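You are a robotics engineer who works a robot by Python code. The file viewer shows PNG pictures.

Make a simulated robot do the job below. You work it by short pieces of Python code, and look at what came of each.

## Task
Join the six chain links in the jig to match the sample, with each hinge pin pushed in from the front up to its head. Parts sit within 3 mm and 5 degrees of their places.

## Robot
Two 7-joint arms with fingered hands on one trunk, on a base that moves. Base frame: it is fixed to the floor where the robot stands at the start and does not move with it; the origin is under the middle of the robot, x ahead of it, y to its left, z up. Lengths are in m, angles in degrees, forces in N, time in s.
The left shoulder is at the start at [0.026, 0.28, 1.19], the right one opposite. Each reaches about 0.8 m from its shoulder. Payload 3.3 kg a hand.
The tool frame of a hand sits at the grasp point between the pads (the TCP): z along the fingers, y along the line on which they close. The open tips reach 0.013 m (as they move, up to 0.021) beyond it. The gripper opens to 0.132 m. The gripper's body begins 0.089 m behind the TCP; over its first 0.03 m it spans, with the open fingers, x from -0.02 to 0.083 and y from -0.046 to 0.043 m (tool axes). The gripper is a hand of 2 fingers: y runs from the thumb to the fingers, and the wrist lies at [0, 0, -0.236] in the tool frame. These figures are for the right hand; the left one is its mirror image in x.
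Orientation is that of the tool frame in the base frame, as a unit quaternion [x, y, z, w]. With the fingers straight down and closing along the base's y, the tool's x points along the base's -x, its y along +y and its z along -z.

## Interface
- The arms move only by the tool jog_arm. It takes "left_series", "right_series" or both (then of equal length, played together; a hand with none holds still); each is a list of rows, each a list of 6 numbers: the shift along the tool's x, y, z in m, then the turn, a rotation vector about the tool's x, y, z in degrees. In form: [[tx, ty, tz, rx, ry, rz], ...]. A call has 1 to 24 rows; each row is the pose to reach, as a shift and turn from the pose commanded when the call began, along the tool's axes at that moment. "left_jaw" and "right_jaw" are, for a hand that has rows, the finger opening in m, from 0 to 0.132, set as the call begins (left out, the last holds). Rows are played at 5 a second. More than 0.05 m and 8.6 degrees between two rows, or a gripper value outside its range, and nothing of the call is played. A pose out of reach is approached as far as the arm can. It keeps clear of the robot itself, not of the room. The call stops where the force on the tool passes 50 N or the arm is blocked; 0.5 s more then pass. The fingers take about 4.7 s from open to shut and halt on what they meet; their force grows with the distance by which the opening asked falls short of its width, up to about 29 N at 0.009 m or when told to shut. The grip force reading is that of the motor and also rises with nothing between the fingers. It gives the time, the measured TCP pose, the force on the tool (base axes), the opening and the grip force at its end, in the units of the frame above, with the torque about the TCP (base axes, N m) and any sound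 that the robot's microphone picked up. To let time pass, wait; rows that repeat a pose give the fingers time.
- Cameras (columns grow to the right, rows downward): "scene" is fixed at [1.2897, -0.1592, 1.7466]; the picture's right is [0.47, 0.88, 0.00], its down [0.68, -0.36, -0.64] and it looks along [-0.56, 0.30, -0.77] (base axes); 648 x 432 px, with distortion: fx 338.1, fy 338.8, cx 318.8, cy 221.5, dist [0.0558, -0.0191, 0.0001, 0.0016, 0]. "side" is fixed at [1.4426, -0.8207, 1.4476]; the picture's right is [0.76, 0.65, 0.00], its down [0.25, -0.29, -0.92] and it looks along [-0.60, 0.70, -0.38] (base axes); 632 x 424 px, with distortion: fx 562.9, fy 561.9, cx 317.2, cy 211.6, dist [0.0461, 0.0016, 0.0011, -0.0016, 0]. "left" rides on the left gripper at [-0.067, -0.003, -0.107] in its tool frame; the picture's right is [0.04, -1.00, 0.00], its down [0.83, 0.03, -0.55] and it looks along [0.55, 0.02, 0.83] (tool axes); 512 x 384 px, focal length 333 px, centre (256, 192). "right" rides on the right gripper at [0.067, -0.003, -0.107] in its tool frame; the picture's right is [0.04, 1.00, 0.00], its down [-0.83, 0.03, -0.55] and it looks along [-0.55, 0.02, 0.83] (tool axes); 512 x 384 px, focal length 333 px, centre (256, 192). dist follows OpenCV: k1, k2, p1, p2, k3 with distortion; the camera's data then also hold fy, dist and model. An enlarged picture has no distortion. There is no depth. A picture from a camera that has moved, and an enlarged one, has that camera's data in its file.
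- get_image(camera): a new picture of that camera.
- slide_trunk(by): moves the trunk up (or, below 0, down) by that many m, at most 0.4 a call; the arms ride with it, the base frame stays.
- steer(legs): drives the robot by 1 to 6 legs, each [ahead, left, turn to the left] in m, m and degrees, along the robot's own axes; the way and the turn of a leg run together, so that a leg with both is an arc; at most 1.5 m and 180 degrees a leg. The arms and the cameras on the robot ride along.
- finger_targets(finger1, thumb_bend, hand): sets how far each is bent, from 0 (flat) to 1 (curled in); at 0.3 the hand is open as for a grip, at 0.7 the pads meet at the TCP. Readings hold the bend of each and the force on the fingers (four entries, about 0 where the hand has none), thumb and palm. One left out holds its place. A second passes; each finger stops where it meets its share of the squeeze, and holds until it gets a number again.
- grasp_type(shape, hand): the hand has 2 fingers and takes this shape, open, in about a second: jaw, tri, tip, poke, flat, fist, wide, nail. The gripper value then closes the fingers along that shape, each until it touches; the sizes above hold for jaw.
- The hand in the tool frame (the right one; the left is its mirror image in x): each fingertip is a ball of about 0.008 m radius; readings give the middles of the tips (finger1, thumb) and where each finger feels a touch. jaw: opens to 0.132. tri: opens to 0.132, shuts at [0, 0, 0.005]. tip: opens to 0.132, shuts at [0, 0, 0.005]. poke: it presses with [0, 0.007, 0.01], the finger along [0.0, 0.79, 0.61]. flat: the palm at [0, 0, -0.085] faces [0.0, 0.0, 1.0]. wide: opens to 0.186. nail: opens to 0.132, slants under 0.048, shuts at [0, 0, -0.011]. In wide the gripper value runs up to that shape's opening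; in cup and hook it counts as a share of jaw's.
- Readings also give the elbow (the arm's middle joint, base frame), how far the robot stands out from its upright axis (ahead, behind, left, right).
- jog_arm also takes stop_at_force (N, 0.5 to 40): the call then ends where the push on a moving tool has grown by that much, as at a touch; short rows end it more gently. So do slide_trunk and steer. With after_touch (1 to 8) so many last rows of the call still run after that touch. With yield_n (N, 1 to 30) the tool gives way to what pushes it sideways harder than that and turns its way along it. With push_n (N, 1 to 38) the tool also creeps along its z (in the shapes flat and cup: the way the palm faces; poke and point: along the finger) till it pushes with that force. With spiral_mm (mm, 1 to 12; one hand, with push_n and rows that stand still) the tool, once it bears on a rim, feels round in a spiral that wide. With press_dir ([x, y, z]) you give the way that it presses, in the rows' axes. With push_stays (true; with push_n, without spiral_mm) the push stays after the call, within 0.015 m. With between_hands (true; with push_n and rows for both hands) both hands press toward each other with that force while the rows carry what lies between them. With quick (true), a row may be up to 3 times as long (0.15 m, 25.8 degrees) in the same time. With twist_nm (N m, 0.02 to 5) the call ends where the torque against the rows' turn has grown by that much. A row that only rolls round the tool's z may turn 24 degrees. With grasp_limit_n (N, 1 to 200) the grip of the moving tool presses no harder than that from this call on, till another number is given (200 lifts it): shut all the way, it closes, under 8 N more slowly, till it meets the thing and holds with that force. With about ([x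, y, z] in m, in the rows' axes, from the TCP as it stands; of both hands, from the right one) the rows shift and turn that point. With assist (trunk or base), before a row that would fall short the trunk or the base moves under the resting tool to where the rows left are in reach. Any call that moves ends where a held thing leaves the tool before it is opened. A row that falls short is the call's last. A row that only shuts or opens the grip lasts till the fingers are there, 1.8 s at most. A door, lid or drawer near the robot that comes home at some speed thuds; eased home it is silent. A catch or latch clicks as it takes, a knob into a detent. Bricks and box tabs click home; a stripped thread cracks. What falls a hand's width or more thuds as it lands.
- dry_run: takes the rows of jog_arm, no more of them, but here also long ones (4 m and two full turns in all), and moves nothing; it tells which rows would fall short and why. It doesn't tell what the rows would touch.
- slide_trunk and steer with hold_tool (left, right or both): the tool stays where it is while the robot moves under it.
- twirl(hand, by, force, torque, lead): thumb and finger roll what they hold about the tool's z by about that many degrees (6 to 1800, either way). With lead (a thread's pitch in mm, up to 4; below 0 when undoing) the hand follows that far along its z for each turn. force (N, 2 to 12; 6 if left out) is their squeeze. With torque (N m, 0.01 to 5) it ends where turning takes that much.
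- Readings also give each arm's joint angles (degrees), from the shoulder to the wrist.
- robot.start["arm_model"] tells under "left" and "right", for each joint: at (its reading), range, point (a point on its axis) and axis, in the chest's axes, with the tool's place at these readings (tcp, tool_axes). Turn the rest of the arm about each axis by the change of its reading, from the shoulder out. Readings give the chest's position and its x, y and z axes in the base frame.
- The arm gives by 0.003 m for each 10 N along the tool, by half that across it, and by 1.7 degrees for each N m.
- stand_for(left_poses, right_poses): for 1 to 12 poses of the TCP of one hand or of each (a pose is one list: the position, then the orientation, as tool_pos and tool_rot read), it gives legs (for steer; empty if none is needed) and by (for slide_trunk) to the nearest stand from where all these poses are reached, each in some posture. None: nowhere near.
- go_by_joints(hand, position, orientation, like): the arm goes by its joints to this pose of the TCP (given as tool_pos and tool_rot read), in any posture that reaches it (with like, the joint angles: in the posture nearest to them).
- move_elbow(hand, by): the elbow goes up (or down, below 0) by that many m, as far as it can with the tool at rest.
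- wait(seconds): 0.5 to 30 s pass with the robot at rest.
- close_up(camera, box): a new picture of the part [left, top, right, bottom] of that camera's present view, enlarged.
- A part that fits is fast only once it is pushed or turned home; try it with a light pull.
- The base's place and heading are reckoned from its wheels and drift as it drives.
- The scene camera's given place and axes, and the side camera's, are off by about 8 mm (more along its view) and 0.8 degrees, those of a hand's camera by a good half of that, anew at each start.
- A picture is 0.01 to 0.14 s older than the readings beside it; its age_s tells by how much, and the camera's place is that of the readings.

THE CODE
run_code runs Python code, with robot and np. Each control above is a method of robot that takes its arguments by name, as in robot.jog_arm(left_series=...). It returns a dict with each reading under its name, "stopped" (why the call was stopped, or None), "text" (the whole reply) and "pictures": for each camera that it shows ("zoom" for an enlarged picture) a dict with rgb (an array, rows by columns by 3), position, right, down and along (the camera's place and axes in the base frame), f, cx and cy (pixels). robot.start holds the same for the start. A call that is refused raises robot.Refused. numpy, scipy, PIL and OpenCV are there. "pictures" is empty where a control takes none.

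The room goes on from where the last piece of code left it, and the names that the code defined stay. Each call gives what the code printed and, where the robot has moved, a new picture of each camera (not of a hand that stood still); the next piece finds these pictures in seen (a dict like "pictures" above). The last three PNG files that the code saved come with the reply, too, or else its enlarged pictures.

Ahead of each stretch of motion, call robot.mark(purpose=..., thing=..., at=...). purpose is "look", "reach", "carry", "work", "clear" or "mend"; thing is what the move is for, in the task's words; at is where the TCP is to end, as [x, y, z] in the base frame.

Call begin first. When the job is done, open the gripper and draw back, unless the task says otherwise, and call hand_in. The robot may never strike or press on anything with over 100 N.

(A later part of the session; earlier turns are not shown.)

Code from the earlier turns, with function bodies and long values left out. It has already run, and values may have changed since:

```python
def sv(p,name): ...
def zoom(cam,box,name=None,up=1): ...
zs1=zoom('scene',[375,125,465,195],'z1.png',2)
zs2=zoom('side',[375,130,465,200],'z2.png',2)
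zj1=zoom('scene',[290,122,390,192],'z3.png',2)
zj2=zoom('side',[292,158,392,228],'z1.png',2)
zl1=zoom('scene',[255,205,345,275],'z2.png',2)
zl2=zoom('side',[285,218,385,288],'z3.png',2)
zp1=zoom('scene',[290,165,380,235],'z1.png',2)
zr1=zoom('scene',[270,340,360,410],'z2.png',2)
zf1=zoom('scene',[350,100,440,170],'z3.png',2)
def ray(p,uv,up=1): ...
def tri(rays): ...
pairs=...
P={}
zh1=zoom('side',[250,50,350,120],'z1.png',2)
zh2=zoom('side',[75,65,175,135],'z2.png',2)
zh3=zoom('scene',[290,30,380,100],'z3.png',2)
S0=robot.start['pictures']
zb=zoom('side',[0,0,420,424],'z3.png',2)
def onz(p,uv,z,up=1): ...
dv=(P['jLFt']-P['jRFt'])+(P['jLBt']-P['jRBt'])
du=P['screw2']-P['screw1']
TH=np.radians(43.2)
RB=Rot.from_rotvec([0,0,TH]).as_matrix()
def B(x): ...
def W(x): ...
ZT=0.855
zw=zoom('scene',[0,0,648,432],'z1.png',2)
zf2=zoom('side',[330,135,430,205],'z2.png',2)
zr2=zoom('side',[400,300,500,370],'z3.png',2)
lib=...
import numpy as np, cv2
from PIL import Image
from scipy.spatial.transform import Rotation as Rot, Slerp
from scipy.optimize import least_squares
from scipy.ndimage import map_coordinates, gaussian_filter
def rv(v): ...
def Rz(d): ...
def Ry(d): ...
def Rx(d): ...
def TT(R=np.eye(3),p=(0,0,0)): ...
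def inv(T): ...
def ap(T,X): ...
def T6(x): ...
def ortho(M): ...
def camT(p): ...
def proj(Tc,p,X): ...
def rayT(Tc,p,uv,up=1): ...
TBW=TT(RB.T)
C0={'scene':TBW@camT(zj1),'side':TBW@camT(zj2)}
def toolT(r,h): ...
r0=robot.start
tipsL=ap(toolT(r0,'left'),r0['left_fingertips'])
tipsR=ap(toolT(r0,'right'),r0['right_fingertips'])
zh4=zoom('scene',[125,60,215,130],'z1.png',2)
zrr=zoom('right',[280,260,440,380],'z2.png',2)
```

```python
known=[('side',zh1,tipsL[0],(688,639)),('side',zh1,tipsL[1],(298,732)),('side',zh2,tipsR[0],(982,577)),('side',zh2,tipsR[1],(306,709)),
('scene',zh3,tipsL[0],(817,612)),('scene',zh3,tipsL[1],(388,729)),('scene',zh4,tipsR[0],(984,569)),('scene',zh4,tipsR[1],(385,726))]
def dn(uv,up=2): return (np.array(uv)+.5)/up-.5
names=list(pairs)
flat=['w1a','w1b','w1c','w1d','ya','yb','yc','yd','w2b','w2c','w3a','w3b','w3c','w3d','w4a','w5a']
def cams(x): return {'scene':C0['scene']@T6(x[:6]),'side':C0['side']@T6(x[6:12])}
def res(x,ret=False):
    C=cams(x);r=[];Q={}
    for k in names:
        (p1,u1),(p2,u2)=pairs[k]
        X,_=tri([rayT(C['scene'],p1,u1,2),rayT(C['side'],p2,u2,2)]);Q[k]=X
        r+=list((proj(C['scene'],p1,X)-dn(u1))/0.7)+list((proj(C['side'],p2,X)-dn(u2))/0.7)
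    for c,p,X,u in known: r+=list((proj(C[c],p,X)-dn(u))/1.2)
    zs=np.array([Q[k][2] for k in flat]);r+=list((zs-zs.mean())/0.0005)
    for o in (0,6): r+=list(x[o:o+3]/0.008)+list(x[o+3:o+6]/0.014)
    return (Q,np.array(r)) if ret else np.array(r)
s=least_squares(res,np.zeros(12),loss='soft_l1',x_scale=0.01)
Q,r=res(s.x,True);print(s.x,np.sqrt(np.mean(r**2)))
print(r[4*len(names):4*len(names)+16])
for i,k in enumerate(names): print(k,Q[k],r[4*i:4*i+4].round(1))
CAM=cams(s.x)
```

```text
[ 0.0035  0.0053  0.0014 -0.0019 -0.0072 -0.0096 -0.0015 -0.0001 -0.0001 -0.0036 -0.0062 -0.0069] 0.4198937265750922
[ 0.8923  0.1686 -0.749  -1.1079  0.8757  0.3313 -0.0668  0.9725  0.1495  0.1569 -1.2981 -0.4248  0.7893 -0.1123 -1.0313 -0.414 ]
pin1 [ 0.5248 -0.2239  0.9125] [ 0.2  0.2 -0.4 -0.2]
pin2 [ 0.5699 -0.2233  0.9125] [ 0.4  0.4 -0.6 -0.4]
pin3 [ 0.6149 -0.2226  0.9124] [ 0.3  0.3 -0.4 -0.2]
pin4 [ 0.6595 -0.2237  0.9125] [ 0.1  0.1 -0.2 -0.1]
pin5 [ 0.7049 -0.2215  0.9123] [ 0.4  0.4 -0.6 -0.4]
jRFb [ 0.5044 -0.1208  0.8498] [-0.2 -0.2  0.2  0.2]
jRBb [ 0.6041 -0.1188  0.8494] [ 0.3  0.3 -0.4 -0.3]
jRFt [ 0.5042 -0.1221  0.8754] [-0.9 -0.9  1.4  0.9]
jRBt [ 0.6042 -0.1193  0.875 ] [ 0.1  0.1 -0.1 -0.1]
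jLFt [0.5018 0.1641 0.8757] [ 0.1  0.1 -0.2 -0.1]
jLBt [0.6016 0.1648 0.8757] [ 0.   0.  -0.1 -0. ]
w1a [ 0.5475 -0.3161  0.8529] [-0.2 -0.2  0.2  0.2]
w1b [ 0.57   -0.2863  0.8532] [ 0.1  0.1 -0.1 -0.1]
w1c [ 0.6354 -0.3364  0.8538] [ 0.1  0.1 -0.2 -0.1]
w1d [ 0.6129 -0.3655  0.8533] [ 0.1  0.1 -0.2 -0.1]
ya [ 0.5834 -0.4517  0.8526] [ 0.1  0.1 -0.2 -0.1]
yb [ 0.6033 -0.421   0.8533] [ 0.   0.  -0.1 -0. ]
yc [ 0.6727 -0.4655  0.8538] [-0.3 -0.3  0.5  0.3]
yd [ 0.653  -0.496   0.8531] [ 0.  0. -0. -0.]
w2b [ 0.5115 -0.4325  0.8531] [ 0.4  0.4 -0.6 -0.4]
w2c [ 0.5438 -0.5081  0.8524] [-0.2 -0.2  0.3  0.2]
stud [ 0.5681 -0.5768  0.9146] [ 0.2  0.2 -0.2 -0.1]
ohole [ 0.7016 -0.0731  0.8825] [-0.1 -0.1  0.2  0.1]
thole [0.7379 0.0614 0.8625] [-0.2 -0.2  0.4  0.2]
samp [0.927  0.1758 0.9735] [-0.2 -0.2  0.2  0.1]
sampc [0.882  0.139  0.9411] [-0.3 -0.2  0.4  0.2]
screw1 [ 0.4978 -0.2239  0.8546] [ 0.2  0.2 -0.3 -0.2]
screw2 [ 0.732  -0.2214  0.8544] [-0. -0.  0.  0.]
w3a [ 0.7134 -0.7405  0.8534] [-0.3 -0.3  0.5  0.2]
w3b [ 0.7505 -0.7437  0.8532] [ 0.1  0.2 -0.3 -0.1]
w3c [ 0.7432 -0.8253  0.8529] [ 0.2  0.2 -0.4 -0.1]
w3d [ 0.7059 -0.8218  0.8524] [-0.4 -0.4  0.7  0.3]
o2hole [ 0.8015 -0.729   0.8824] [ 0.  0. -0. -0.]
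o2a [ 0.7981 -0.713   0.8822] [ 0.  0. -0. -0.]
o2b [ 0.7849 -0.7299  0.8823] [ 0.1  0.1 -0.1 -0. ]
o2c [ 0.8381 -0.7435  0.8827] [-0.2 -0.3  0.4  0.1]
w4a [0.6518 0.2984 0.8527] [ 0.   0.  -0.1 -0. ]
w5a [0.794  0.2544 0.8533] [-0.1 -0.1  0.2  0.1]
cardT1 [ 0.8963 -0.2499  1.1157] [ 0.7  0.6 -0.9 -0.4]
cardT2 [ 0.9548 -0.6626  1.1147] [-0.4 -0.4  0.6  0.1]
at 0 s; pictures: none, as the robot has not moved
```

```python
TH=np.radians(43.73); RBn=Rz(43.73); Tn=TT(RBn.T)@inv(TBW)
CAM={k:Tn@v for k,v in CAM.items()}; C0={k:Tn@v for k,v in C0.items()}; RB=RBn; TBW=TT(RB.T)
Q={k:ap(Tn,v) for k,v in Q.items()}
known=[(c,p,ap(Tn,X),u) for c,p,X,u in known]
lib2=r'''
def seg(a,b,n,m=0.12):
    a=np.array(a,float);b=np.array(b,float);t=np.linspace(m,1-m,n)[:,None]
    return a+(b-a)*t,np.tile((b-a)/np.linalg.norm(b-a),(n,1))
def arc(x,y,z,r,a0,a1,n):
    a=np.radians(np.linspace(a0,a1,n))
    return np.stack([x+0*a,y+r*np.cos(a),z+r*np.sin(a)],1),np.stack([0*a,-np.sin(a),np.cos(a)],1)
def boxedges(lo,hi,n=(6,8,2),bottom=True):
    E=[];c=[lo,hi]
    for k in ((0,1) if bottom else (1,)):
        for j in (0,1):
            E.append(seg([lo[0],c[j][1],c[k][2]],[hi[0],c[j][1],c[k][2]],n[0]))
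            E.append(seg([c[j][0],lo[1],c[k][2]],[c[j][0],hi[1],c[k][2]],n[1]))
    if n[2]:
        for i in (0,1):
            for j in (0,1): E.append(seg([c[i][0],c[j][1],lo[2]],[c[i][0],c[j][1],hi[2]],n[2],0.3))
    return E
def sil(x0,x1,y,z,r,cam,n):
    d=np.array([cam[1]-y,cam[2]-z]);D=np.linalg.norm(d);a=np.arctan2(d[1],d[0]);b=np.arccos(min(r/D,1));E=[]
    for s in (1,-1):
        yy=y+r*np.cos(a+s*b);zz=z+r*np.sin(a+s*b);E.append(seg([x0,yy,zz],[x1,yy,zz],n,0.2))
    return E
LK=['L','fi','fw','ft','bl','bw','bh','p','r','h','m','k0','k1','hr']
def link_model(d,cam):
    L,fi,fw,ft,bl,bw,bh,p,r,h,m,k0,k1,hr=d
    E=[];S=[]
    for lo,hi in (([fi,-fw,0],[L,fw,ft]),([-L,-fw,0],[-fi,fw,ft])):
        E+=boxedges(lo,hi,(6,10,1));S.append(('b',lo,hi))
    lo,hi=[-bl,-bw,0],[bl,bw,bh];E+=boxedges(lo,hi,(10,6,1),False);S.append(('b',lo,hi))
    for x0,x1,y in ((-m,m,-p),(k0,k1,p),(-k1,-k0,p)):
        S.append(('b',[x0,y-r,0],[x1,y+r,h]));S.append(('c',x0,x1,y,h,r))
        E+=sil(x0,x1,y,h,r,cam,5)
        for x in (x0,x1):
            E.append(arc(x,y,h,r,10,170,9));E.append(arc(x,y,h,hr,0,330,12))
            for s in (1,-1): E.append(seg([x,y+s*r,0],[x,y+s*r,h],4,0.2))
            E.append(seg([x,y-r,0],[x,y+r,0],3,0.25))
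        for s in (1,-1): E.append(seg([x0,y+s*r,0],[x1,y+s*r,0],3,0.25))
    return np.concatenate([e[0] for e in E]),np.concatenate([e[1] for e in E]),S
def occl(X,cam,S,eps=0.00012):
    D=cam-X;Ln=np.linalg.norm(D,axis=1);D=D/Ln[:,None];D=np.where(abs(D)<1e-9,1e-9,D);hid=np.zeros(len(X),bool)
    for s in S:
        if s[0]=='b':
            t0=(np.array(s[1])+eps-X)/D;t1=(np.array(s[2])-eps-X)/D
            a=np.minimum(t0,t1).max(1);b=np.maximum(t0,t1).min(1)
        elif s[0]=='c':
            _,x0,x1,y,z,r=s;o=X[:,1:]-[y,z];dd=D[:,1:]
            A=(dd**2).sum(1);Bq=(o*dd).sum(1);C=(o**2).sum(1)-(r-eps)**2;q=Bq**2-A*C
            sq=np.sqrt(np.maximum(q,0));t0=(x0+eps-X[:,0])/D[:,0];t1=(x1-eps-X[:,0])/D[:,0]
            a=np.maximum((-Bq-sq)/A,np.minimum(t0,t1));b=np.where(q>0,np.minimum((-Bq+sq)/A,np.maximum(t0,t1)),-1)
        else:
            _,c,r=s;o=X-c;Bq=(o*D).sum(1);q=Bq**2-((o**2).sum(1)-r*r);sq=np.sqrt(np.maximum(q,0));a=-Bq-sq;b=np.where(q>0,-Bq+sq,-1)
        hid|=(b>a)&(b>0)&(a<Ln)
    return hid
def prep(p):
    if 'g' not in p: p['g']=gaussian_filter(np.sqrt(p['rgb'].astype(float)+8)*16,(0.7,0.7,0))
    return p['g']
def search(p,uv,nn,w,thr=2.0):
    g=prep(p);ts=np.arange(-w-1,w+1.01,0.25);tg=np.stack([-nn[:,1],nn[:,0]],1);pr=0
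    for o in (-1,0,1):
        pts=uv[:,None,:]+ts[None,:,None]*nn[:,None,:]+o*tg[:,None,:]
        pr=pr+np.stack([map_coordinates(g[...,c],[pts[...,1],pts[...,0]],order=1,mode='nearest') for c in range(3)],-1)/3
    gr=np.sqrt(((pr[:,4:]-pr[:,:-4])**2).mean(-1));tt=ts[2:-2]
    mid=gr[:,1:-1];pk=(mid>=gr[:,:-2])&(mid>gr[:,2:])&(mid>thr)
    sc=np.where(pk,np.sqrt(mid)*np.exp(-0.5*(tt[1:-1]/(0.7*w))**2),0)
    i=sc.argmax(1);ok=sc.max(1)>0;k=np.arange(len(uv))
    a,b,c=gr[k,i],gr[k,i+1],gr[k,i+2];off=np.clip(0.5*(a-c)/np.minimum(a-2*b+c,-1e-6),-1,1)
    t=tt[i+1]+0.25*off
    return uv+t[:,None]*nn,ok,b
def match(p,Tc,T,model,d,w,others=(),thr=2.0):
    cam=ap(inv(T),Tc[:3,3]);X,Tg,S=model(d,cam);vis=~occl(X,cam,S);Xw=ap(T,X)
    for To,So in others: vis&=~occl(ap(inv(To),Xw),ap(inv(To),Tc[:3,3]),So)
    uv=proj(Tc,p,Xw);tg=proj(Tc,p,ap(T,X+1e-4*Tg))-uv;tg/=np.linalg.norm(tg,axis=1)[:,None]+1e-12
    nn=np.stack([-tg[:,1],tg[:,0]],1);H,Wd=p['rgb'].shape[:2]
    vis&=(uv[:,0]>3)&(uv[:,0]<Wd-4)&(uv[:,1]>3)&(uv[:,1]<H-4)&(ap(inv(Tc),Xw)[:,2]>0.01)
    idx=np.where(vis)[0]
    if len(idx)==0: return idx,np.zeros((0,2)),np.zeros((0,2)),np.zeros(0)
    q,ok,b=search(p,uv[idx],nn[idx],w,thr)
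    return idx[ok],q[ok],nn[idx][ok],np.minimum(b[ok]/12,1)**0.5
def eres(p,Tc,T,model,d,m):
    idx,q,nn,wt=m;X=model(d,ap(inv(T),Tc[:3,3]))[0][idx]
    return ((proj(Tc,p,ap(T,X))-q)*nn).sum(1)*wt
def draw(p,Tc,items,name,up=2,others=(),crop=None):
    im=cv2.resize(p['rgb'],None,fx=up,fy=up,interpolation=cv2.INTER_CUBIC).copy();al=[]
    for T,model,d in items:
        cam=ap(inv(T),Tc[:3,3]);X,Tg,S=model(d,cam);vis=~occl(X,cam,S);Xw=ap(T,X)
        for To,So in list(others)+[(T2,m2(d2,cam)[2]) for T2,m2,d2 in items if T2 is not T]: vis&=~occl(ap(inv(To),Xw),ap(inv(To),Tc[:3,3]),So)
        for u in (proj(Tc,p,Xw[vis])+.5)*up-.5:
            if abs(u).max()<1e4: cv2.circle(im,(int(round(u[0]*16)),int(round(u[1]*16))),20,(255,0,0),-1,cv2.LINE_AA,4);al.append(u)
    if crop and al:
        al=np.array(al);lo=np.maximum(al.min(0)-crop,0).astype(int);hi=(al.max(0)+crop).astype(int);im=im[lo[1]:hi[1],lo[0]:hi[0]]
    if name: Image.fromarray(im).save(name)
    return im
'''
exec(lib2)
LD=np.array([41,22.5,18.7,4,22,11.3,9,19,7,14,10.5,11.5,22,3.3])/1000
def corner_pose(a,b,c,d):
    # a,d on the middle-knuckle side, b,c on the fork side
    ctr=(a+b+c+d)/4;y=(b-a+c-d)[:2];x=(c-b+d-a)[:2]
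    if x[0]*y[1]-x[1]*y[0]<0:x=-x
    return np.array([ctr[0],ctr[1],np.degrees(np.arctan2(x[1],x[0]))])
def onzT(c,p,uv,z,up=2):
    o,d=rayT(c,p,uv,up);return o+d*(z-o[2])/d[2]
ZT=0.8493
sc=lambda p,us:[onzT(CAM['scene'],p,u,ZT+0.004) for u in us]
LP={'w1':corner_pose(*[Q['w1'+k] for k in 'abcd']),'y':corner_pose(*[Q['y'+k] for k in 'abcd']),'w3':corner_pose(*[Q['w3'+k] for k in 'abcd']),
'w2':corner_pose(*sc(zl1,[(429,463),(285,471),(276,742),(429,735)])),'w4':corner_pose(*sc(zf1,[(427,298),(461,360),(685,327),(648,267)]))}
a,b=sc(zf1,[(807,451),(897,419)]);yv=(b-a)/np.linalg.norm(b-a);xv=np.array([yv[1],-yv[0],0]);LP['w5']=corner_pose(a,b,b+0.082*xv,a+0.082*xv)
print(LP)
def LT(x,z=None): return TT(Rz(x[2]),[x[0],x[1],ZT if z is None else z])
views={'w1':[('scene',zl1),('side',zl2)],'y':[('scene',zl1),('side',zl2)],'w2':[('scene',zl1),('side',zl2)],'w3':[('scene',zr1),('side',zr2)]}
ks=list(views)
x=np.concatenate([LD]+[np.r_[LP[k],ZT] for k in ks]+[np.zeros(2*len(ks))])
def unpack(x):
    out=[]
    for i,k in enumerate(ks):
        v=x[14+4*i:18+4*i]
        for j,(c,p) in enumerate(views[k]):
            Tc=CAM[c]@T6(np.r_[0,0,0,x[30+2*i:32+2*i]*j,0]);out.append((p,Tc,LT(v,v[3])))
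    return out
for w in (4,3,2,2):
    ms=[match(p,Tc,T,link_model,x[:14],w) for p,Tc,T in unpack(x)]
    f=lambda x:np.concatenate([eres(p,Tc,T,link_model,x[:14],m) for (p,Tc,T),m in zip(unpack(x),ms)]+[x[30:]/0.0003])
    s=least_squares(f,x,loss='cauchy',f_scale=0.5,x_scale='jac');x=s.x
print(dict(zip(LK,(x[:14]*1000).round(2))),x[14:30].reshape(4,4),x[30:]*1000,np.median(abs(s.fun)))
LD=x[:14].copy();U_=unpack(x)
draw(zr2,U_[7][1],[(U_[7][2],link_model,LD)],'z1.png',4,crop=40)
draw(zr1,U_[6][1],[(U_[6][2],link_model,LD)],'z2.png',3,crop=40)
draw(zl1,U_[0][1],[(U_[i][2],link_model,LD) for i in (0,2,4)],'z3.png',3,crop=40);
```

```text
{'w1': array([  0.5884,  -0.3315, -37.8046]), 'y': array([  0.6238,  -0.4643, -33.0866]), 'w3': array([  0.721 ,  -0.7895, -95.7033]), 'w2': array([  0.5061,  -0.4826, 112.5989]), 'w4': array([   0.6994,    0.2976, -147.8859]), 'w5': array([  0.8394,   0.2328, -43.274 ])}
{'L': np.float64(41.34), 'fi': np.float64(21.84), 'fw': np.float64(18.66), 'ft': np.float64(3.36), 'bl': np.float64(20.86), 'bw': np.float64(11.62), 'bh': np.float64(8.35), 'p': np.float64(19.05), 'r': np.float64(6.79), 'h': np.float64(11.15), 'm': np.float64(10.1), 'k0': np.float64(10.44), 'k1': np.float64(21.09), 'hr': np.float64(3.28)} [[  0.5883  -0.3313 -37.7733   0.8498]
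 [  0.623   -0.4622 -33.0565   0.8467]
 [  0.5062  -0.4828 112.4352   0.8504]
 [  0.7209  -0.7897 -95.6104   0.85  ]] [-0.0022 -0.0638 -1.4034 -0.8565  0.3075 -0.0235  0.0327 -0.0403] 0.20258549771882228
at 0 s; pictures: z1.png, z2.png, z3.png
```

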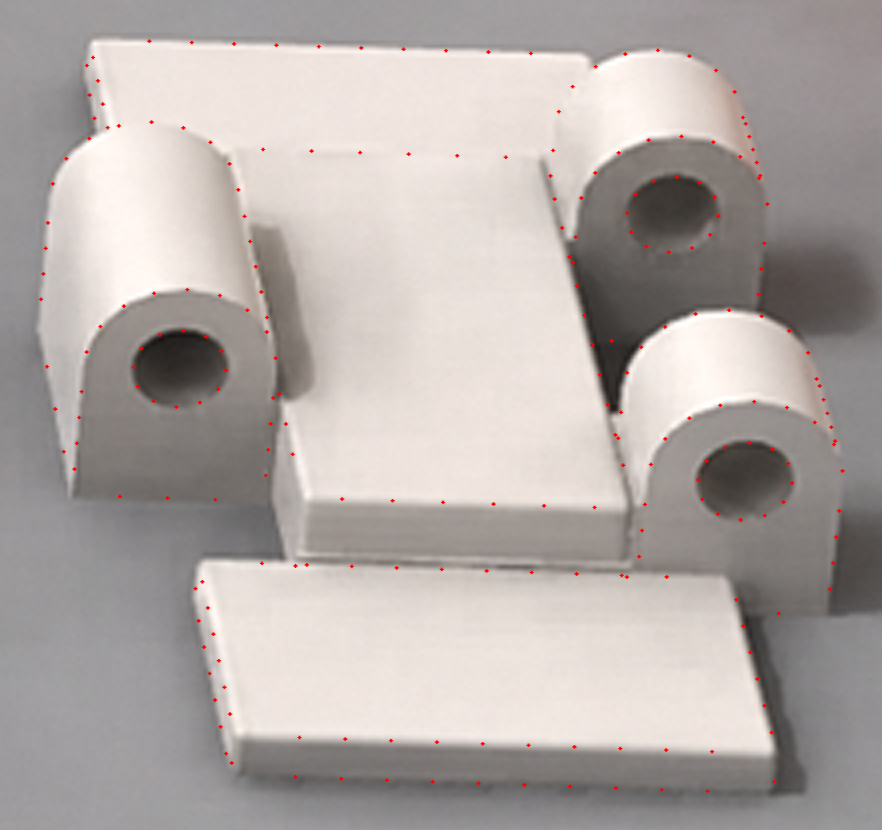

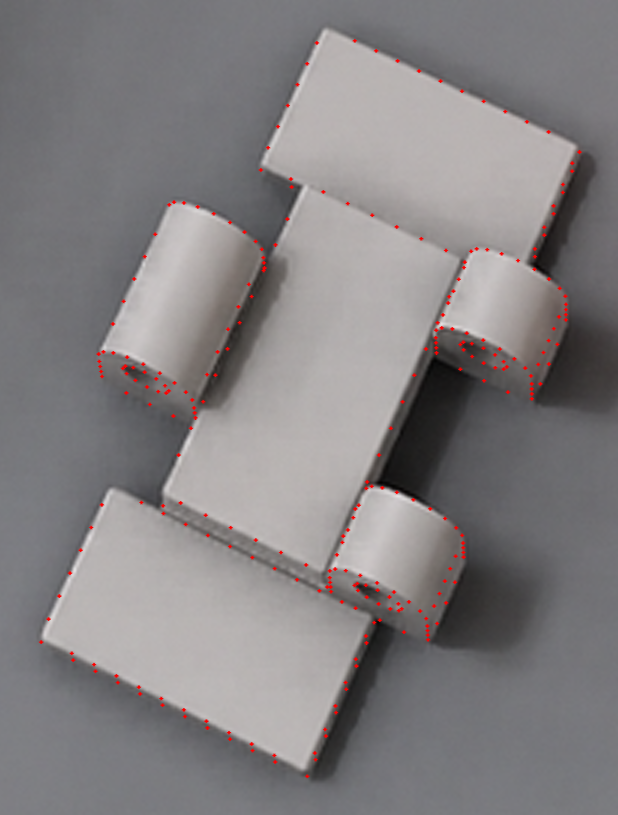

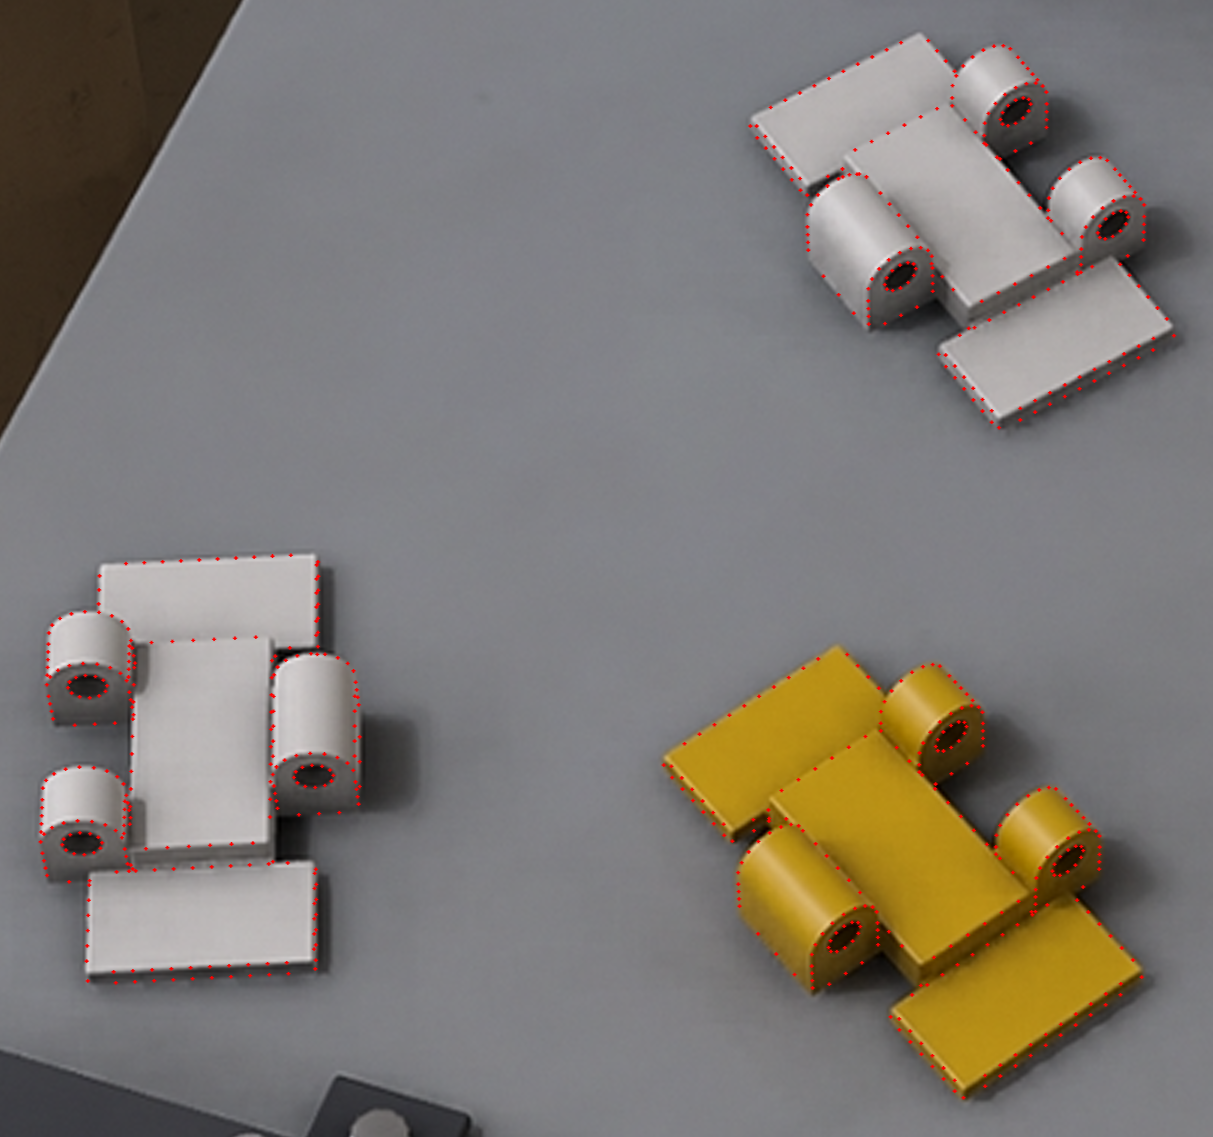

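```python
lib3=r'''
JK=['hw','hl','H','ri','rh','bx0','bx1','yL','yR','bh','mx','my','mh','ye','yLe']
def jig_model(d,cam):
    hw,hl,H,ri,rh,bx0,bx1,yL,yR,bh,mx,my,mh,ye,yLe=d
    bs=[([-hw,-hl,-H],[hw,hl,0],(14,30,3),True),([ri,-hl,0],[hw,hl,rh],(1,40,0),True),([-hw,-hl,0],[-ri,hl,rh],(1,40,0),True),
        ([bx0,yL,0],[bx1,yLe,bh],(6,6,1),True),([-bx1,yL,0],[-bx0,yLe,bh],(6,6,1),True),
        ([bx0,-ye,0],[bx1,-yR,bh],(6,6,1),True),([-bx1,-ye,0],[-bx0,-yR,bh],(6,6,1),True),([-mx,my,0],[mx,hl,mh],(6,6,2),True)]
    E=[];S=[]
    for lo,hi,n,b in bs: E+=boxedges(lo,hi,n,b);S.append(('b',lo,hi))
    return np.concatenate([e[0] for e in E]),np.concatenate([e[1] for e in E]),S
# pin frame: x along the pin toward the tip, origin at the underside of the head
def pin_model(d,cam):
    R,HL,r,SL=d
    E=sil(-HL,0,0,0,R,cam,8)+sil(0,0.012,0,0,r,cam,6)+sil(0.008,SL+0.002,0,0,r,cam,20)+[arc(-0.0003,0,0,R-0.0003,0,345,24),arc(-HL+0.0003,0,0,R-0.0003,0,345,24)]
    return np.concatenate([e[0] for e in E]),np.concatenate([e[1] for e in E]),[('c',-HL+0.0003,-0.0003,0,0,R-0.0003),('c',0,SL,0,0,r)]
'''
exec(lib3)
def tr(p1,u1,p2,u2): return tri([rayT(CAM['scene'],p1,u1,2),rayT(CAM['side'],p2,u2,2)])[0]
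for nm,u1,u2 in [('RF blk top far-front',(371,591),(177,423)),('RF blk top far-back',(428,603),(256,422)),('RF near-back',(402,638),(259,451)),('RB far-front',(577,638),(451,420)),('RB far-back',(635,650),(529,419)),
  ('LF near-front',(594,147),(153,117)),('LF near-back',(645,157),(222,117)),('LF far-back',(666,123),(220,88)),('mid near-front',(684,165),(275,100)),('mid near-back',(737,174),(343,99)),('mid far-back',(759,126),(340,66)),('mid near-back-bot',(735,199),(342,137)),('LB near-front',(781,187),(394,115))]:
    print(nm,tr(zj1,u1,zj2,u2))
for k in ('jRFb','jRBb','jRFt','jRBt','jLFt','jLBt'):print(k,Q[k])
```

```text
RF blk top far-front [ 0.5114 -0.0971  0.8768]
RF blk top far-back [ 0.5298 -0.0971  0.877 ]
RF near-back [ 0.5288 -0.1159  0.8777]
RB far-front [ 0.5763 -0.0965  0.8764]
RB far-back [ 0.5945 -0.0963  0.8765]
LF near-front [0.5109 0.1352 0.8761]
LF near-back [0.529  0.135  0.8762]
LF far-back [0.5299 0.1544 0.8775]
mid near-front [0.5437 0.1273 0.8828]
mid near-back [0.5618 0.1284 0.8826]
mid far-back [0.5621 0.1545 0.8835]
mid near-back-bot [0.5616 0.1296 0.8716]
LB near-front [0.5757 0.135  0.8759]
jRFb [ 0.5032 -0.1255  0.8498]
jRBb [ 0.603  -0.1244  0.8494]
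jRFt [ 0.503  -0.1268  0.8754]
jRBt [ 0.6031 -0.1249  0.875 ]
jLFt [0.5033 0.1594 0.8757]
jLBt [0.6031 0.1592 0.8757]
at 0 s; pictures: none, as the robot has not moved
```

```python
JD=np.array([50,142,22,44,4.5,23,42,115.7,115.7,5,9,109,11,136,136])/1000
JP=np.array([0.553,0.0192,0.0,0.8718])
PD=np.array([6.5,16,3,12])/1000
pinx=[np.r_[Q['pin%d'%i][:2],0.8965,0,0] for i in range(1,6)]
def PT(v): return TT(rv([v[3],v[4],0])@Ry(90),v[:3])
views={'w1':[('scene',zl1),('side',zl2),('scene',zp1)],'y':[('scene',zl1),('side',zl2)],'w2':[('scene',zl1),('side',zl2)],'w3':[('scene',zr1),('side',zr2)],'w4':[('scene',zf1)]}
ks=list(views)
x=np.concatenate([np.zeros(12),[0.85],LD,JD,JP[:3],PD[:3]]+[LP[k] for k in ks]+pinx)
def unpack(x):
    C={'scene':CAM['scene']@T6(x[:6]),'side':CAM['side']@T6(x[6:12])};zt=x[12];ld=x[13:27];jd=x[27:42];jp=x[42:45];pd=np.r_[x[45:48],0.008];out=[]
    for i,k in enumerate(ks):
        for c,p in views[k]: out.append((p,C[c],LT(x[48+3*i:51+3*i],zt),link_model,ld))
    for c,p in (('scene',zj1),('side',zj2)): out.append((p,C[c],LT(jp,zt+jd[2]),jig_model,jd))
    for i in range(5):
        for c,p in (('scene',zp1),('side',zj2)): out.append((p,C[c],PT(x[63+5*i:68+5*i]),pin_model,pd))
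    return C,out
def rob(r,s=0.5): return np.sign(r)*s*np.sqrt(np.log1p((r/s)**2))
def fall(x):
    C,U=unpack(x)
    r=[rob(eres(*u,m))/0.4 for u,m in zip(U,ms)]
    for c,p,X,u in known: r.append((proj(C[c],p,X)-dn(u))/0.6)
    for c in C:
        D=inv(C0[c])@C[c];r+=[D[:3,3]/0.004,Rot.from_matrix(D[:3,:3]).as_rotvec()/0.007]
    return np.concatenate(r)
for w in (5,3,2,1.5):
    ms=[match(*u,w,thr=1.5) for u in unpack(x)[1]]
    s=least_squares(fall,x,x_scale='jac',max_nfev=8);x=s.x
C,U_=unpack(x)
print('cam',x[:12]*1000,'zt',x[12]);print(dict(zip(LK,(x[13:27]*1000).round(2).tolist())));print(dict(zip(JK,(x[27:42]*1000).round(2).tolist())),x[42:45]);print('pin',x[45:48]*1000);print(x[48:63].reshape(5,3));print(x[63:].reshape(5,5))
print([round(float(np.median(abs(eres(*u,m)))),2) for u,m in zip(U_,ms)])
print([(proj(C[c],p,X)-dn(u)).round(1) for c,p,X,u in known])
draw(zj1,C['scene'],[U_[10][2:]],'z1.png',3,crop=30)
draw(zj2,C['side'],[U_[11][2:]]+[U_[13+2*i][2:] for i in range(5)],'z2.png',3,crop=30);
```

```text
cam [ 0.9098  1.3529  0.4269  1.0344 -0.7225 -0.015   0.5604 -0.2946 -0.384  -0.2244 -0.3399  0.0956] zt 0.849811080368419
{'L': 41.33, 'fi': 21.84, 'fw': 18.64, 'ft': 3.41, 'bl': 20.86, 'bw': 11.59, 'bh': 8.4, 'p': 19.05, 'r': 6.78, 'h': 11.2, 'm': 10.09, 'k0': 10.43, 'k1': 21.08, 'hr': 3.27}
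{'hw': 49.81, 'hl': 140.9, 'H': 22.83, 'ri': 43.13, 'rh': 5.12, 'bx0': 23.03, 'bx1': 41.9, 'yL': 116.34, 'yR': 112.8, 'bh': 4.86, 'mx': 8.84, 'my': 112.4, 'mh': 10.77, 'ye': 131.59, 'yLe': 140.1} [0.5527 0.0147 0.0101]
pin [ 6.5142 15.0813  2.9984]
[[   0.5885   -0.3316  -37.7579]
 [   0.6239   -0.4644  -33.0532]
 [   0.5063   -0.4827  112.4522]
 [   0.7212   -0.7897  -95.586 ]
 [   0.6992    0.2979 -147.9011]]
[[ 0.5229 -0.2289  0.8973  0.0323  0.0053]
 [ 0.5679 -0.2286  0.8972  0.0419  0.0015]
 [ 0.6129 -0.2285  0.8972  0.0468  0.0009]
 [ 0.6577 -0.2305  0.8971 -0.07   -0.0001]
 [ 0.7031 -0.2286  0.8972  0.0418 -0.0089]]
[0.15, 0.19, 0.15, 0.17, 0.22, 0.25, 0.21, 0.2, 0.23, 0.19, 0.22, 0.27, 0.17, 0.25, 0.06, 0.29, 0.05, 0.14, 0.24, 0.13, 0.06, 0.31]
[array([1.1, 0.1]), array([-0.8, -1.4]), array([1.1, 0.7]), array([0. , 1.5]), array([0.3, 0.3]), array([-1.5, -0.5]), array([ 0.9, -0.4]), array([-1.3, -0.9])]
at 0 s; pictures: z1.png, z2.png
```

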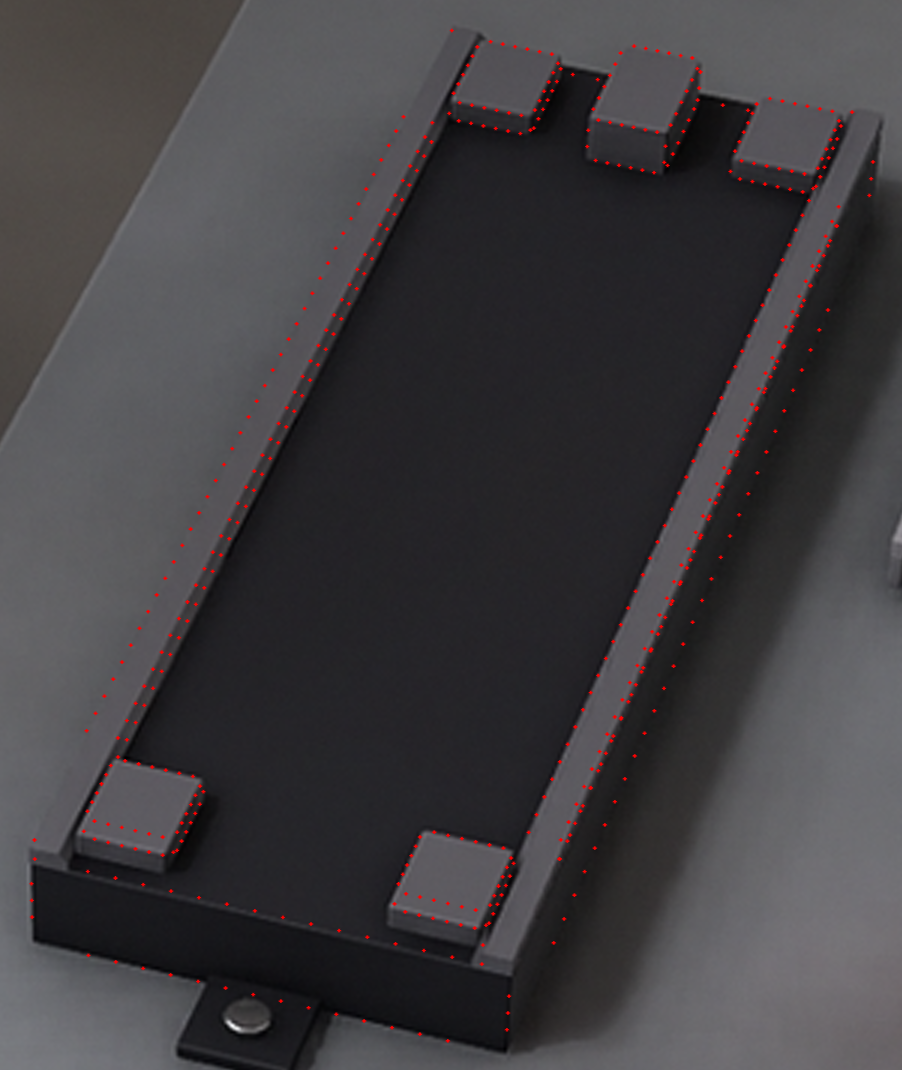

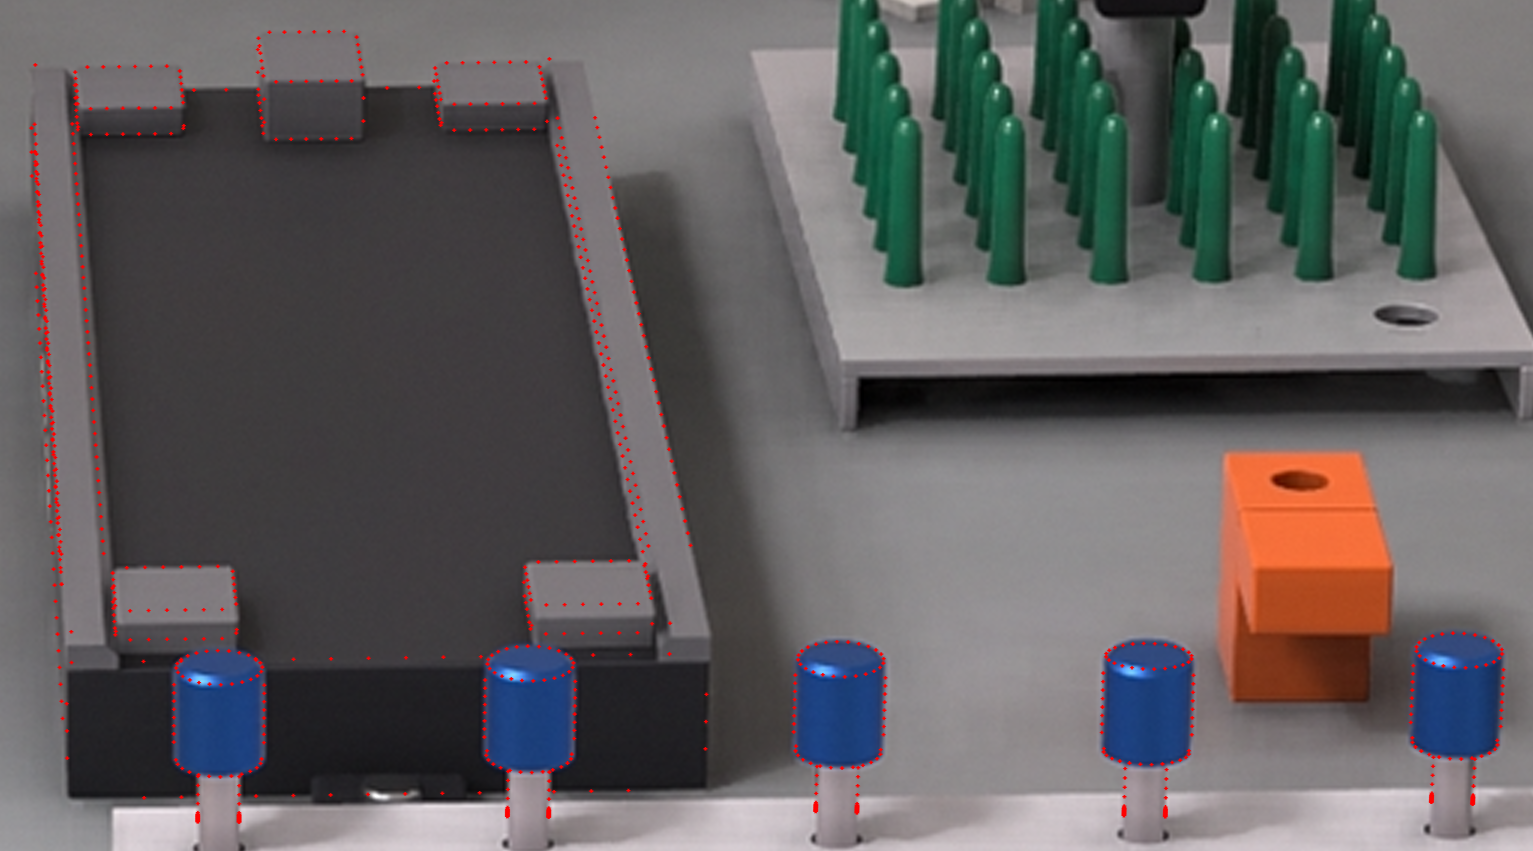

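```python
lib3b=r'''
JK=['hw','y0','y1','H','ri','rt','rh','rl','bx0','bx1','yb','bh','mx','my','mh','ye','yLe']
def jig_model(d,cam):
    hw,y0,y1,H,ri,rt,rh,rl,bx0,bx1,yb,bh,mx,my,mh,ye,yLe=d
    bs=[([bx0,yb,0],[bx1,yLe,bh],(6,6,1)),([-bx1,yb,0],[-bx0,yLe,bh],(6,6,1)),
        ([bx0,-ye,0],[bx1,-yb,bh],(6,6,1)),([-bx1,-ye,0],[-bx0,-yb,bh],(6,6,1)),([-mx,my,0],[mx,yLe,mh],(6,6,2))]
    E=[];S=[('b',[-hw,-y0,-H],[hw,y1,0]),('b',[rt,-y0,0],[hw,y1,rh]),('b',[-hw,-y0,0],[-rt,y1,rh]),('b',[ri,-y0,-H],[hw,y1,rl]),('b',[-hw,-y0,-H],[-ri,y1,rl])]
    for lo,hi,n in bs: E+=boxedges(lo,hi,n,True);S.append(('b',lo,hi))
    for s in (1,-1):
        for xx,zz in ((hw,rh),(rt,rh),(ri,0),(hw,0),(hw,-H)): E.append(seg([s*xx,-y0,zz],[s*xx,y1,zz],40,0.02))
        for y in (-y0,y1):
            E.append(seg([s*hw,y,-H],[s*hw,y,0],4));E.append(seg([s*rt,y,rh],[s*hw,y,rh],2,0.3));E.append(seg([s*rt,y,0],[s*hw,y,0],2,0.3))
            E.append(seg([s*0.02,y,-H],[s*hw,y,-H],6))
    for y in (-y0,y1): E.append(seg([-ri,y,0],[ri,y,0],14))
    return np.concatenate([e[0] for e in E]),np.concatenate([e[1] for e in E]),S
'''
exec(lib3b)
CAM=C
JD=np.array([50,143,141,22,42,44,4,2,23,42,114.6,5,9,110.6,11,138,138.5])/1000
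x=np.concatenate([np.zeros(12),x[12:27],JD,[0.5527,0.0165,0],x[45:]])
def unpack(x):
    C={'scene':CAM['scene']@T6(x[:6]),'side':CAM['side']@T6(x[6:12])};zt=x[12];ld=x[13:27];jd=x[27:44];jp=x[44:47];pd=np.r_[x[47:50],0.008];out=[]
    for i,k in enumerate(ks):
        for c,p in views[k]: out.append((p,C[c],LT(x[50+3*i:53+3*i],zt),link_model,ld))
    for c,p in (('scene',zj1),('side',zj2)): out.append((p,C[c],LT(jp,zt+jd[3]),jig_model,jd))
    for i in range(5):
        for c,p in (('scene',zp1),('side',zj2)): out.append((p,C[c],PT(x[65+5*i:70+5*i]),pin_model,pd))
    return C,out
for w in (4,3,2,1.5):
    ms=[match(*u,w,thr=1.5) for u in unpack(x)[1]]
    s=least_squares(fall,x,x_scale='jac',max_nfev=8);x=s.x
C,U_=unpack(x)
print('cam',x[:12]*1000,'zt',x[12]);print(dict(zip(LK,(x[13:27]*1000).round(2).tolist())));print(dict(zip(JK,(x[27:44]*1000).round(2).tolist())),x[44:47]);print('pin',x[47:50]*1000);print(x[50:65].reshape(5,3));print(x[65:].reshape(5,5))
draw(zj1,C['scene'],[U_[10][2:]],'z1.png',3,crop=30)
draw(zj2,C['side'],[U_[11][2:]],'z2.png',3,crop=30);
xall=x.copy()
print('wall',onzT(C['side'],zb,(520,686),0),onzT(C['side'],zb,(120,696),0),'corner',onzT(C['side'],zb,(568,304),0.85),onzT(C['scene'],zw,(686,208),0.85),onzT(C['scene'],zl1,(430,0),0.85))
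```

```text
cam [-0.3103 -0.7525  0.0107 -0.5509  0.3065 -0.2031 -0.4438 -0.2492 -0.0953 -0.1003  0.3011 -0.1845] zt 0.8498588689344251
{'L': 41.32, 'fi': 21.84, 'fw': 18.65, 'ft': 3.42, 'bl': 20.84, 'bw': 11.61, 'bh': 8.4, 'p': 19.05, 'r': 6.78, 'h': 11.2, 'm': 10.09, 'k0': 10.42, 'k1': 21.08, 'hr': 3.27}
{'hw': 49.79, 'y0': 142.84, 'y1': 139.98, 'H': 22.64, 'ri': 42.24, 'rt': -766266405885.32, 'rh': 0.97, 'rl': -887451000749.43, 'bx0': 23.04, 'bx1': 42.01, 'yb': 114.53, 'bh': 4.87, 'mx': 8.8, 'my': 110.44, 'mh': 10.99, 'ye': 138.54, 'yLe': 138.49} [ 0.5528  0.0168 -0.0009]
pin [ 6.5134 15.0842  3.0009]
[[   0.5885   -0.3315  -37.7583]
 [   0.6239   -0.4642  -33.0525]
 [   0.5063   -0.4825  112.4509]
 [   0.7212   -0.7895  -95.5876]
 [   0.6993    0.2978 -147.9129]]
[[ 0.5229 -0.2288  0.8974  0.0353  0.0061]
 [ 0.5679 -0.2286  0.8973  0.0423  0.0015]
 [ 0.6129 -0.2285  0.8973  0.0478  0.0016]
 [ 0.6577 -0.2305  0.8972 -0.0706 -0.0003]
 [ 0.7031 -0.2285  0.8973  0.04   -0.0094]]
wall [0.3228 0.4074 0.    ] [-0.5118  0.4086  0.    ] corner [0.4424 0.3855 0.85  ] [0.4568 0.3945 0.85  ] [ 0.4437 -0.2851  0.85  ]
at 0 s; pictures: z1.png, z2.png
```

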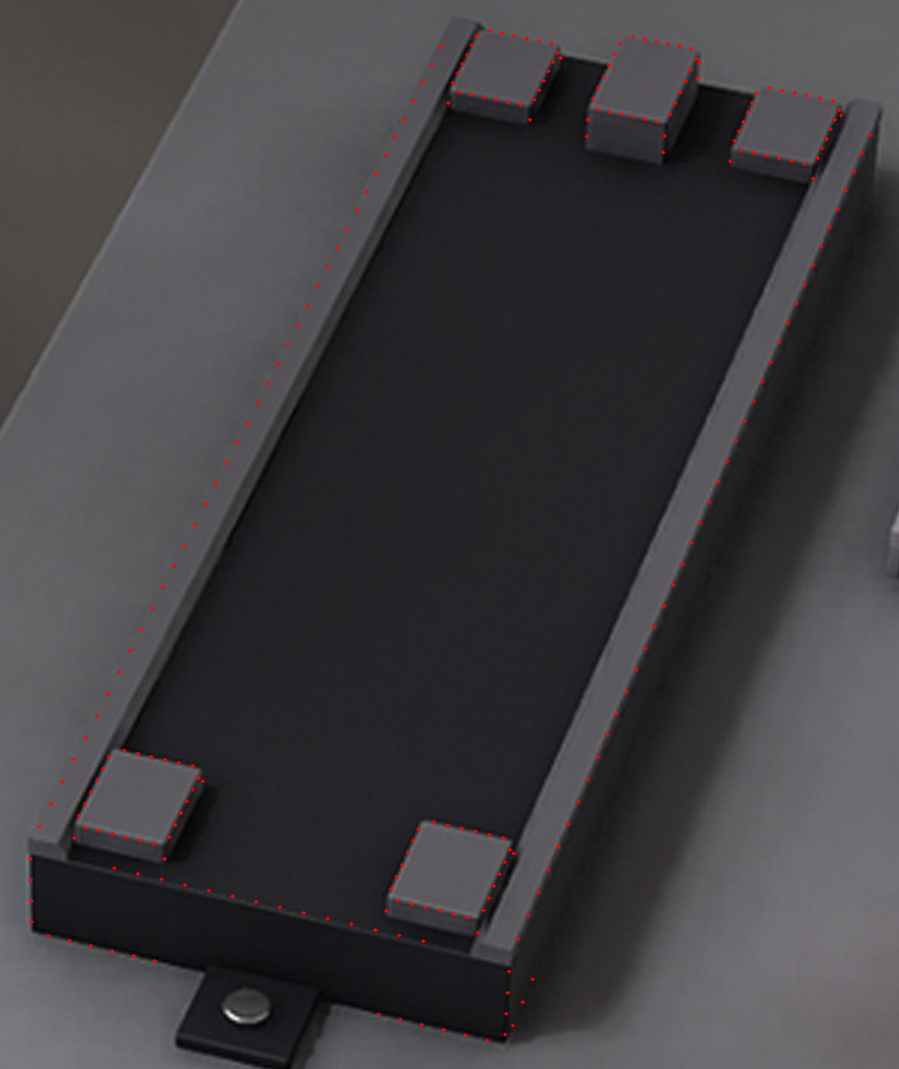

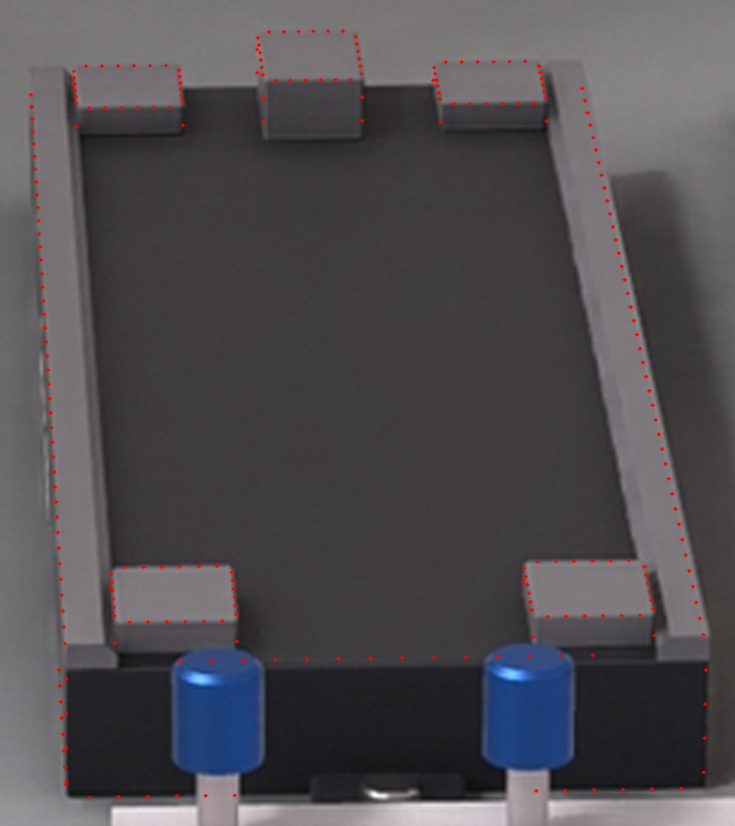

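```python
CAM=C;ZT=xall[12];LD=xall[13:27].copy();PD=np.array([6.5,15.05,3.0,42])/1000
for i,k in enumerate(ks): LP[k]=xall[50+3*i:53+3*i].copy()
PINS=[xall[65+5*i:70+5*i].copy() for i in range(5)]
JD0=np.array([50,142.8,140,22.3,42.1,43.5,3.5,2,23,42,114.55,5,9,110.5,11,138.5,138.5])/1000
y=np.r_[JD0,0.5528,0.0168,0]
def up_(y): return [(p,CAM[c],LT(y[17:20],ZT+y[3]),jig_model,y[:17]) for c,p in (('scene',zj1),('side',zj2))]
for w in (3,2,1.5):
    ms=[match(*u,w,thr=1.5) for u in up_(y)]
    y=least_squares(lambda y:np.concatenate([rob(eres(*u,m))/0.4 for u,m in zip(up_(y),ms)]+[(y[:17]-JD0)/0.001]),y,x_scale=np.r_[np.ones(19)*1e-3,1]).x
JD=y[:17].copy();JP=y[17:].copy();ZJ=ZT+JD[3];TJ=LT(JP,ZJ)
print(dict(zip(JK,(JD*1000).round(2).tolist())),JP,ZJ)
draw(zj2,CAM['side'],[(TJ,jig_model,JD)],'z2.png',4,crop=30)
def fit_link_flat(v,z,vs,ws=(4,2,1.5),others=()):
    v=np.array(v,float)
    for w in ws:
        ms=[match(p,Tc,LT(v,z),link_model,LD,w,others,thr=1.5) for p,Tc in vs]
        s=least_squares(lambda v:np.concatenate([rob(eres(p,Tc,LT(v,z),link_model,LD,m)) for (p,Tc),m in zip(vs,ms)]),v,x_scale=[1e-3,1e-3,1]);v=s.x
    return v,np.median(abs(s.fun)),len(s.fun)
print(fit_link_flat(LP['w5'],ZT,[(zf1,CAM['scene']),(zf2,CAM['side'])]))
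LP['w5']=fit_link_flat(LP['w5'],ZT,[(zf1,CAM['scene']),(zf2,CAM['side'])])[0]
draw(zf1,CAM['scene'],[(LT(LP[k]),link_model,LD) for k in('w4','w5')],'z1.png',4,crop=30)
lib4=r'''
AM=robot.start['arm_model']
def rod(a,t):
    K=np.array([[0,-a[2],a[1]],[a[2],0,-a[0]],[-a[1],a[0],0]]);return np.eye(3)+np.sin(t)*K+(1-np.cos(t))*K@K
ARM={h:dict(at=np.array(m['at']),lo=np.array(m['range'])[:,0],hi=np.array(m['range'])[:,1],pt=np.array(m['point']),ax=np.array(m['axis'])/np.linalg.norm(m['axis'],axis=1)[:,None],tcp=np.array(m['tcp']),R=ortho(np.array(m['tool_axes']).T)) for h,m in AM.items()}
def fk(h,q):
    m=ARM[h];R=np.eye(3);t=np.zeros(3);pts=[];axs=[]
    for i in range(7):
        pts.append(R@m['pt'][i]+t);axs.append(R@m['ax'][i])
        Ri=rod(m['ax'][i],np.radians(q[i]-m['at'][i]));t=t+R@(m['pt'][i]-Ri@m['pt'][i]);R=R@Ri
    return TT(R@m['R'],R@m['tcp']+t),np.array(pts),np.array(axs)
def chestT(r): return TBW@TT(ortho(np.array(r['chest axes']).T),r['chest position'])
'''
exec(lib4)
for h in ('left','right'):
    T,pts,axs=fk(h,r0[h+'_joint angles']);print(chestT(r0)@T,'\n',toolT(r0,h))
    T,pts,axs=fk(h,np.zeros(7));print('zero',T,pts,axs,sep='\n')
```

```text
{'hw': 50.03, 'y0': 142.68, 'y1': 141.53, 'H': 22.8, 'ri': 42.18, 'rt': 43.94, 'rh': 3.22, 'rl': 2.0, 'bx0': 23.04, 'bx1': 41.92, 'yb': 114.51, 'bh': 4.87, 'mx': 8.9, 'my': 110.37, 'mh': 10.96, 'ye': 138.47, 'yLe': 138.22} [ 0.5529  0.0165 -0.005 ] 0.8726625582958363
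(array([  0.8389,   0.2333, -44.0667]), np.float64(0.255855544468149), 341)
[[-0.7232  0.6906  0.001   0.4694]
 [ 0.6906  0.7232  0.0004  0.1825]
 [-0.0005  0.001  -1.      1.0692]
 [ 0.      0.      0.      1.    ]] 
 [[-0.7212  0.6927 -0.0014  0.4721]
 [ 0.6927  0.7212  0.0014  0.1811]
 [ 0.002  -0.     -1.      1.0686]
 [ 0.      0.      0.      1.    ]]
zero
[[ 0.      1.      0.0027  0.019 ]
 [ 1.     -0.      0.0008  0.28  ]
 [ 0.0008  0.0027 -1.     -0.7954]
 [ 0.      0.      0.      1.    ]]
[[ 0.0167  0.2134  0.001 ]
 [ 0.0167  0.2795  0.0011]
 [ 0.0169  0.2795 -0.0863]
 [ 0.0459  0.2797 -0.2901]
 [ 0.0182  0.2798 -0.4882]
 [ 0.0184  0.2798 -0.559 ]
 [ 0.0185  0.2799 -0.614 ]]
[[ 0.     -1.     -0.0006]
 [ 1.     -0.      0.0028]
 [-0.0028 -0.0007  1.    ]
 [-0.     -1.     -0.0007]
 [ 1.     -0.      0.0028]
 [-0.     -1.     -0.0008]
 [-0.0027 -0.0008  1.    ]]
[[-0.7226  0.6912  0.001   0.0929]
 [ 0.6912  0.7226 -0.0016 -0.2658]
 [-0.0018 -0.0005 -1.      1.1409]
 [ 0.      0.      0.      1.    ]] 
 [[-0.7226  0.6913 -0.0028  0.0967]
 [ 0.6913  0.7226 -0.0029 -0.2661]
 [ 0.     -0.004  -1.      1.1391]
 [ 0.      0.      0.      1.    ]]
zero
[[-0.0001  1.      0.0026  0.0188]
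 [ 1.      0.0001  0.0008 -0.2803]
 [ 0.0008  0.0026 -1.     -0.7957]
 [ 0.      0.      0.      1.    ]]
[[ 0.0167 -0.2149  0.0008]
 [ 0.0167 -0.2809  0.0008]
 [ 0.0169 -0.2809 -0.0865]
 [ 0.0458 -0.2808 -0.2903]
 [ 0.0179 -0.2806 -0.4885]
 [ 0.0182 -0.2805 -0.5592]
 [ 0.0183 -0.2804 -0.6143]]
[[ 0.     -1.     -0.0006]
 [-1.      0.     -0.0028]
 [ 0.0028  0.0007 -1.    ]
 [ 0.     -1.     -0.0007]
 [-1.     -0.     -0.0027]
 [ 0.     -1.     -0.0008]
 [ 0.0026  0.0008 -1.    ]]
at 0 s; pictures: z2.png, z1.png
```

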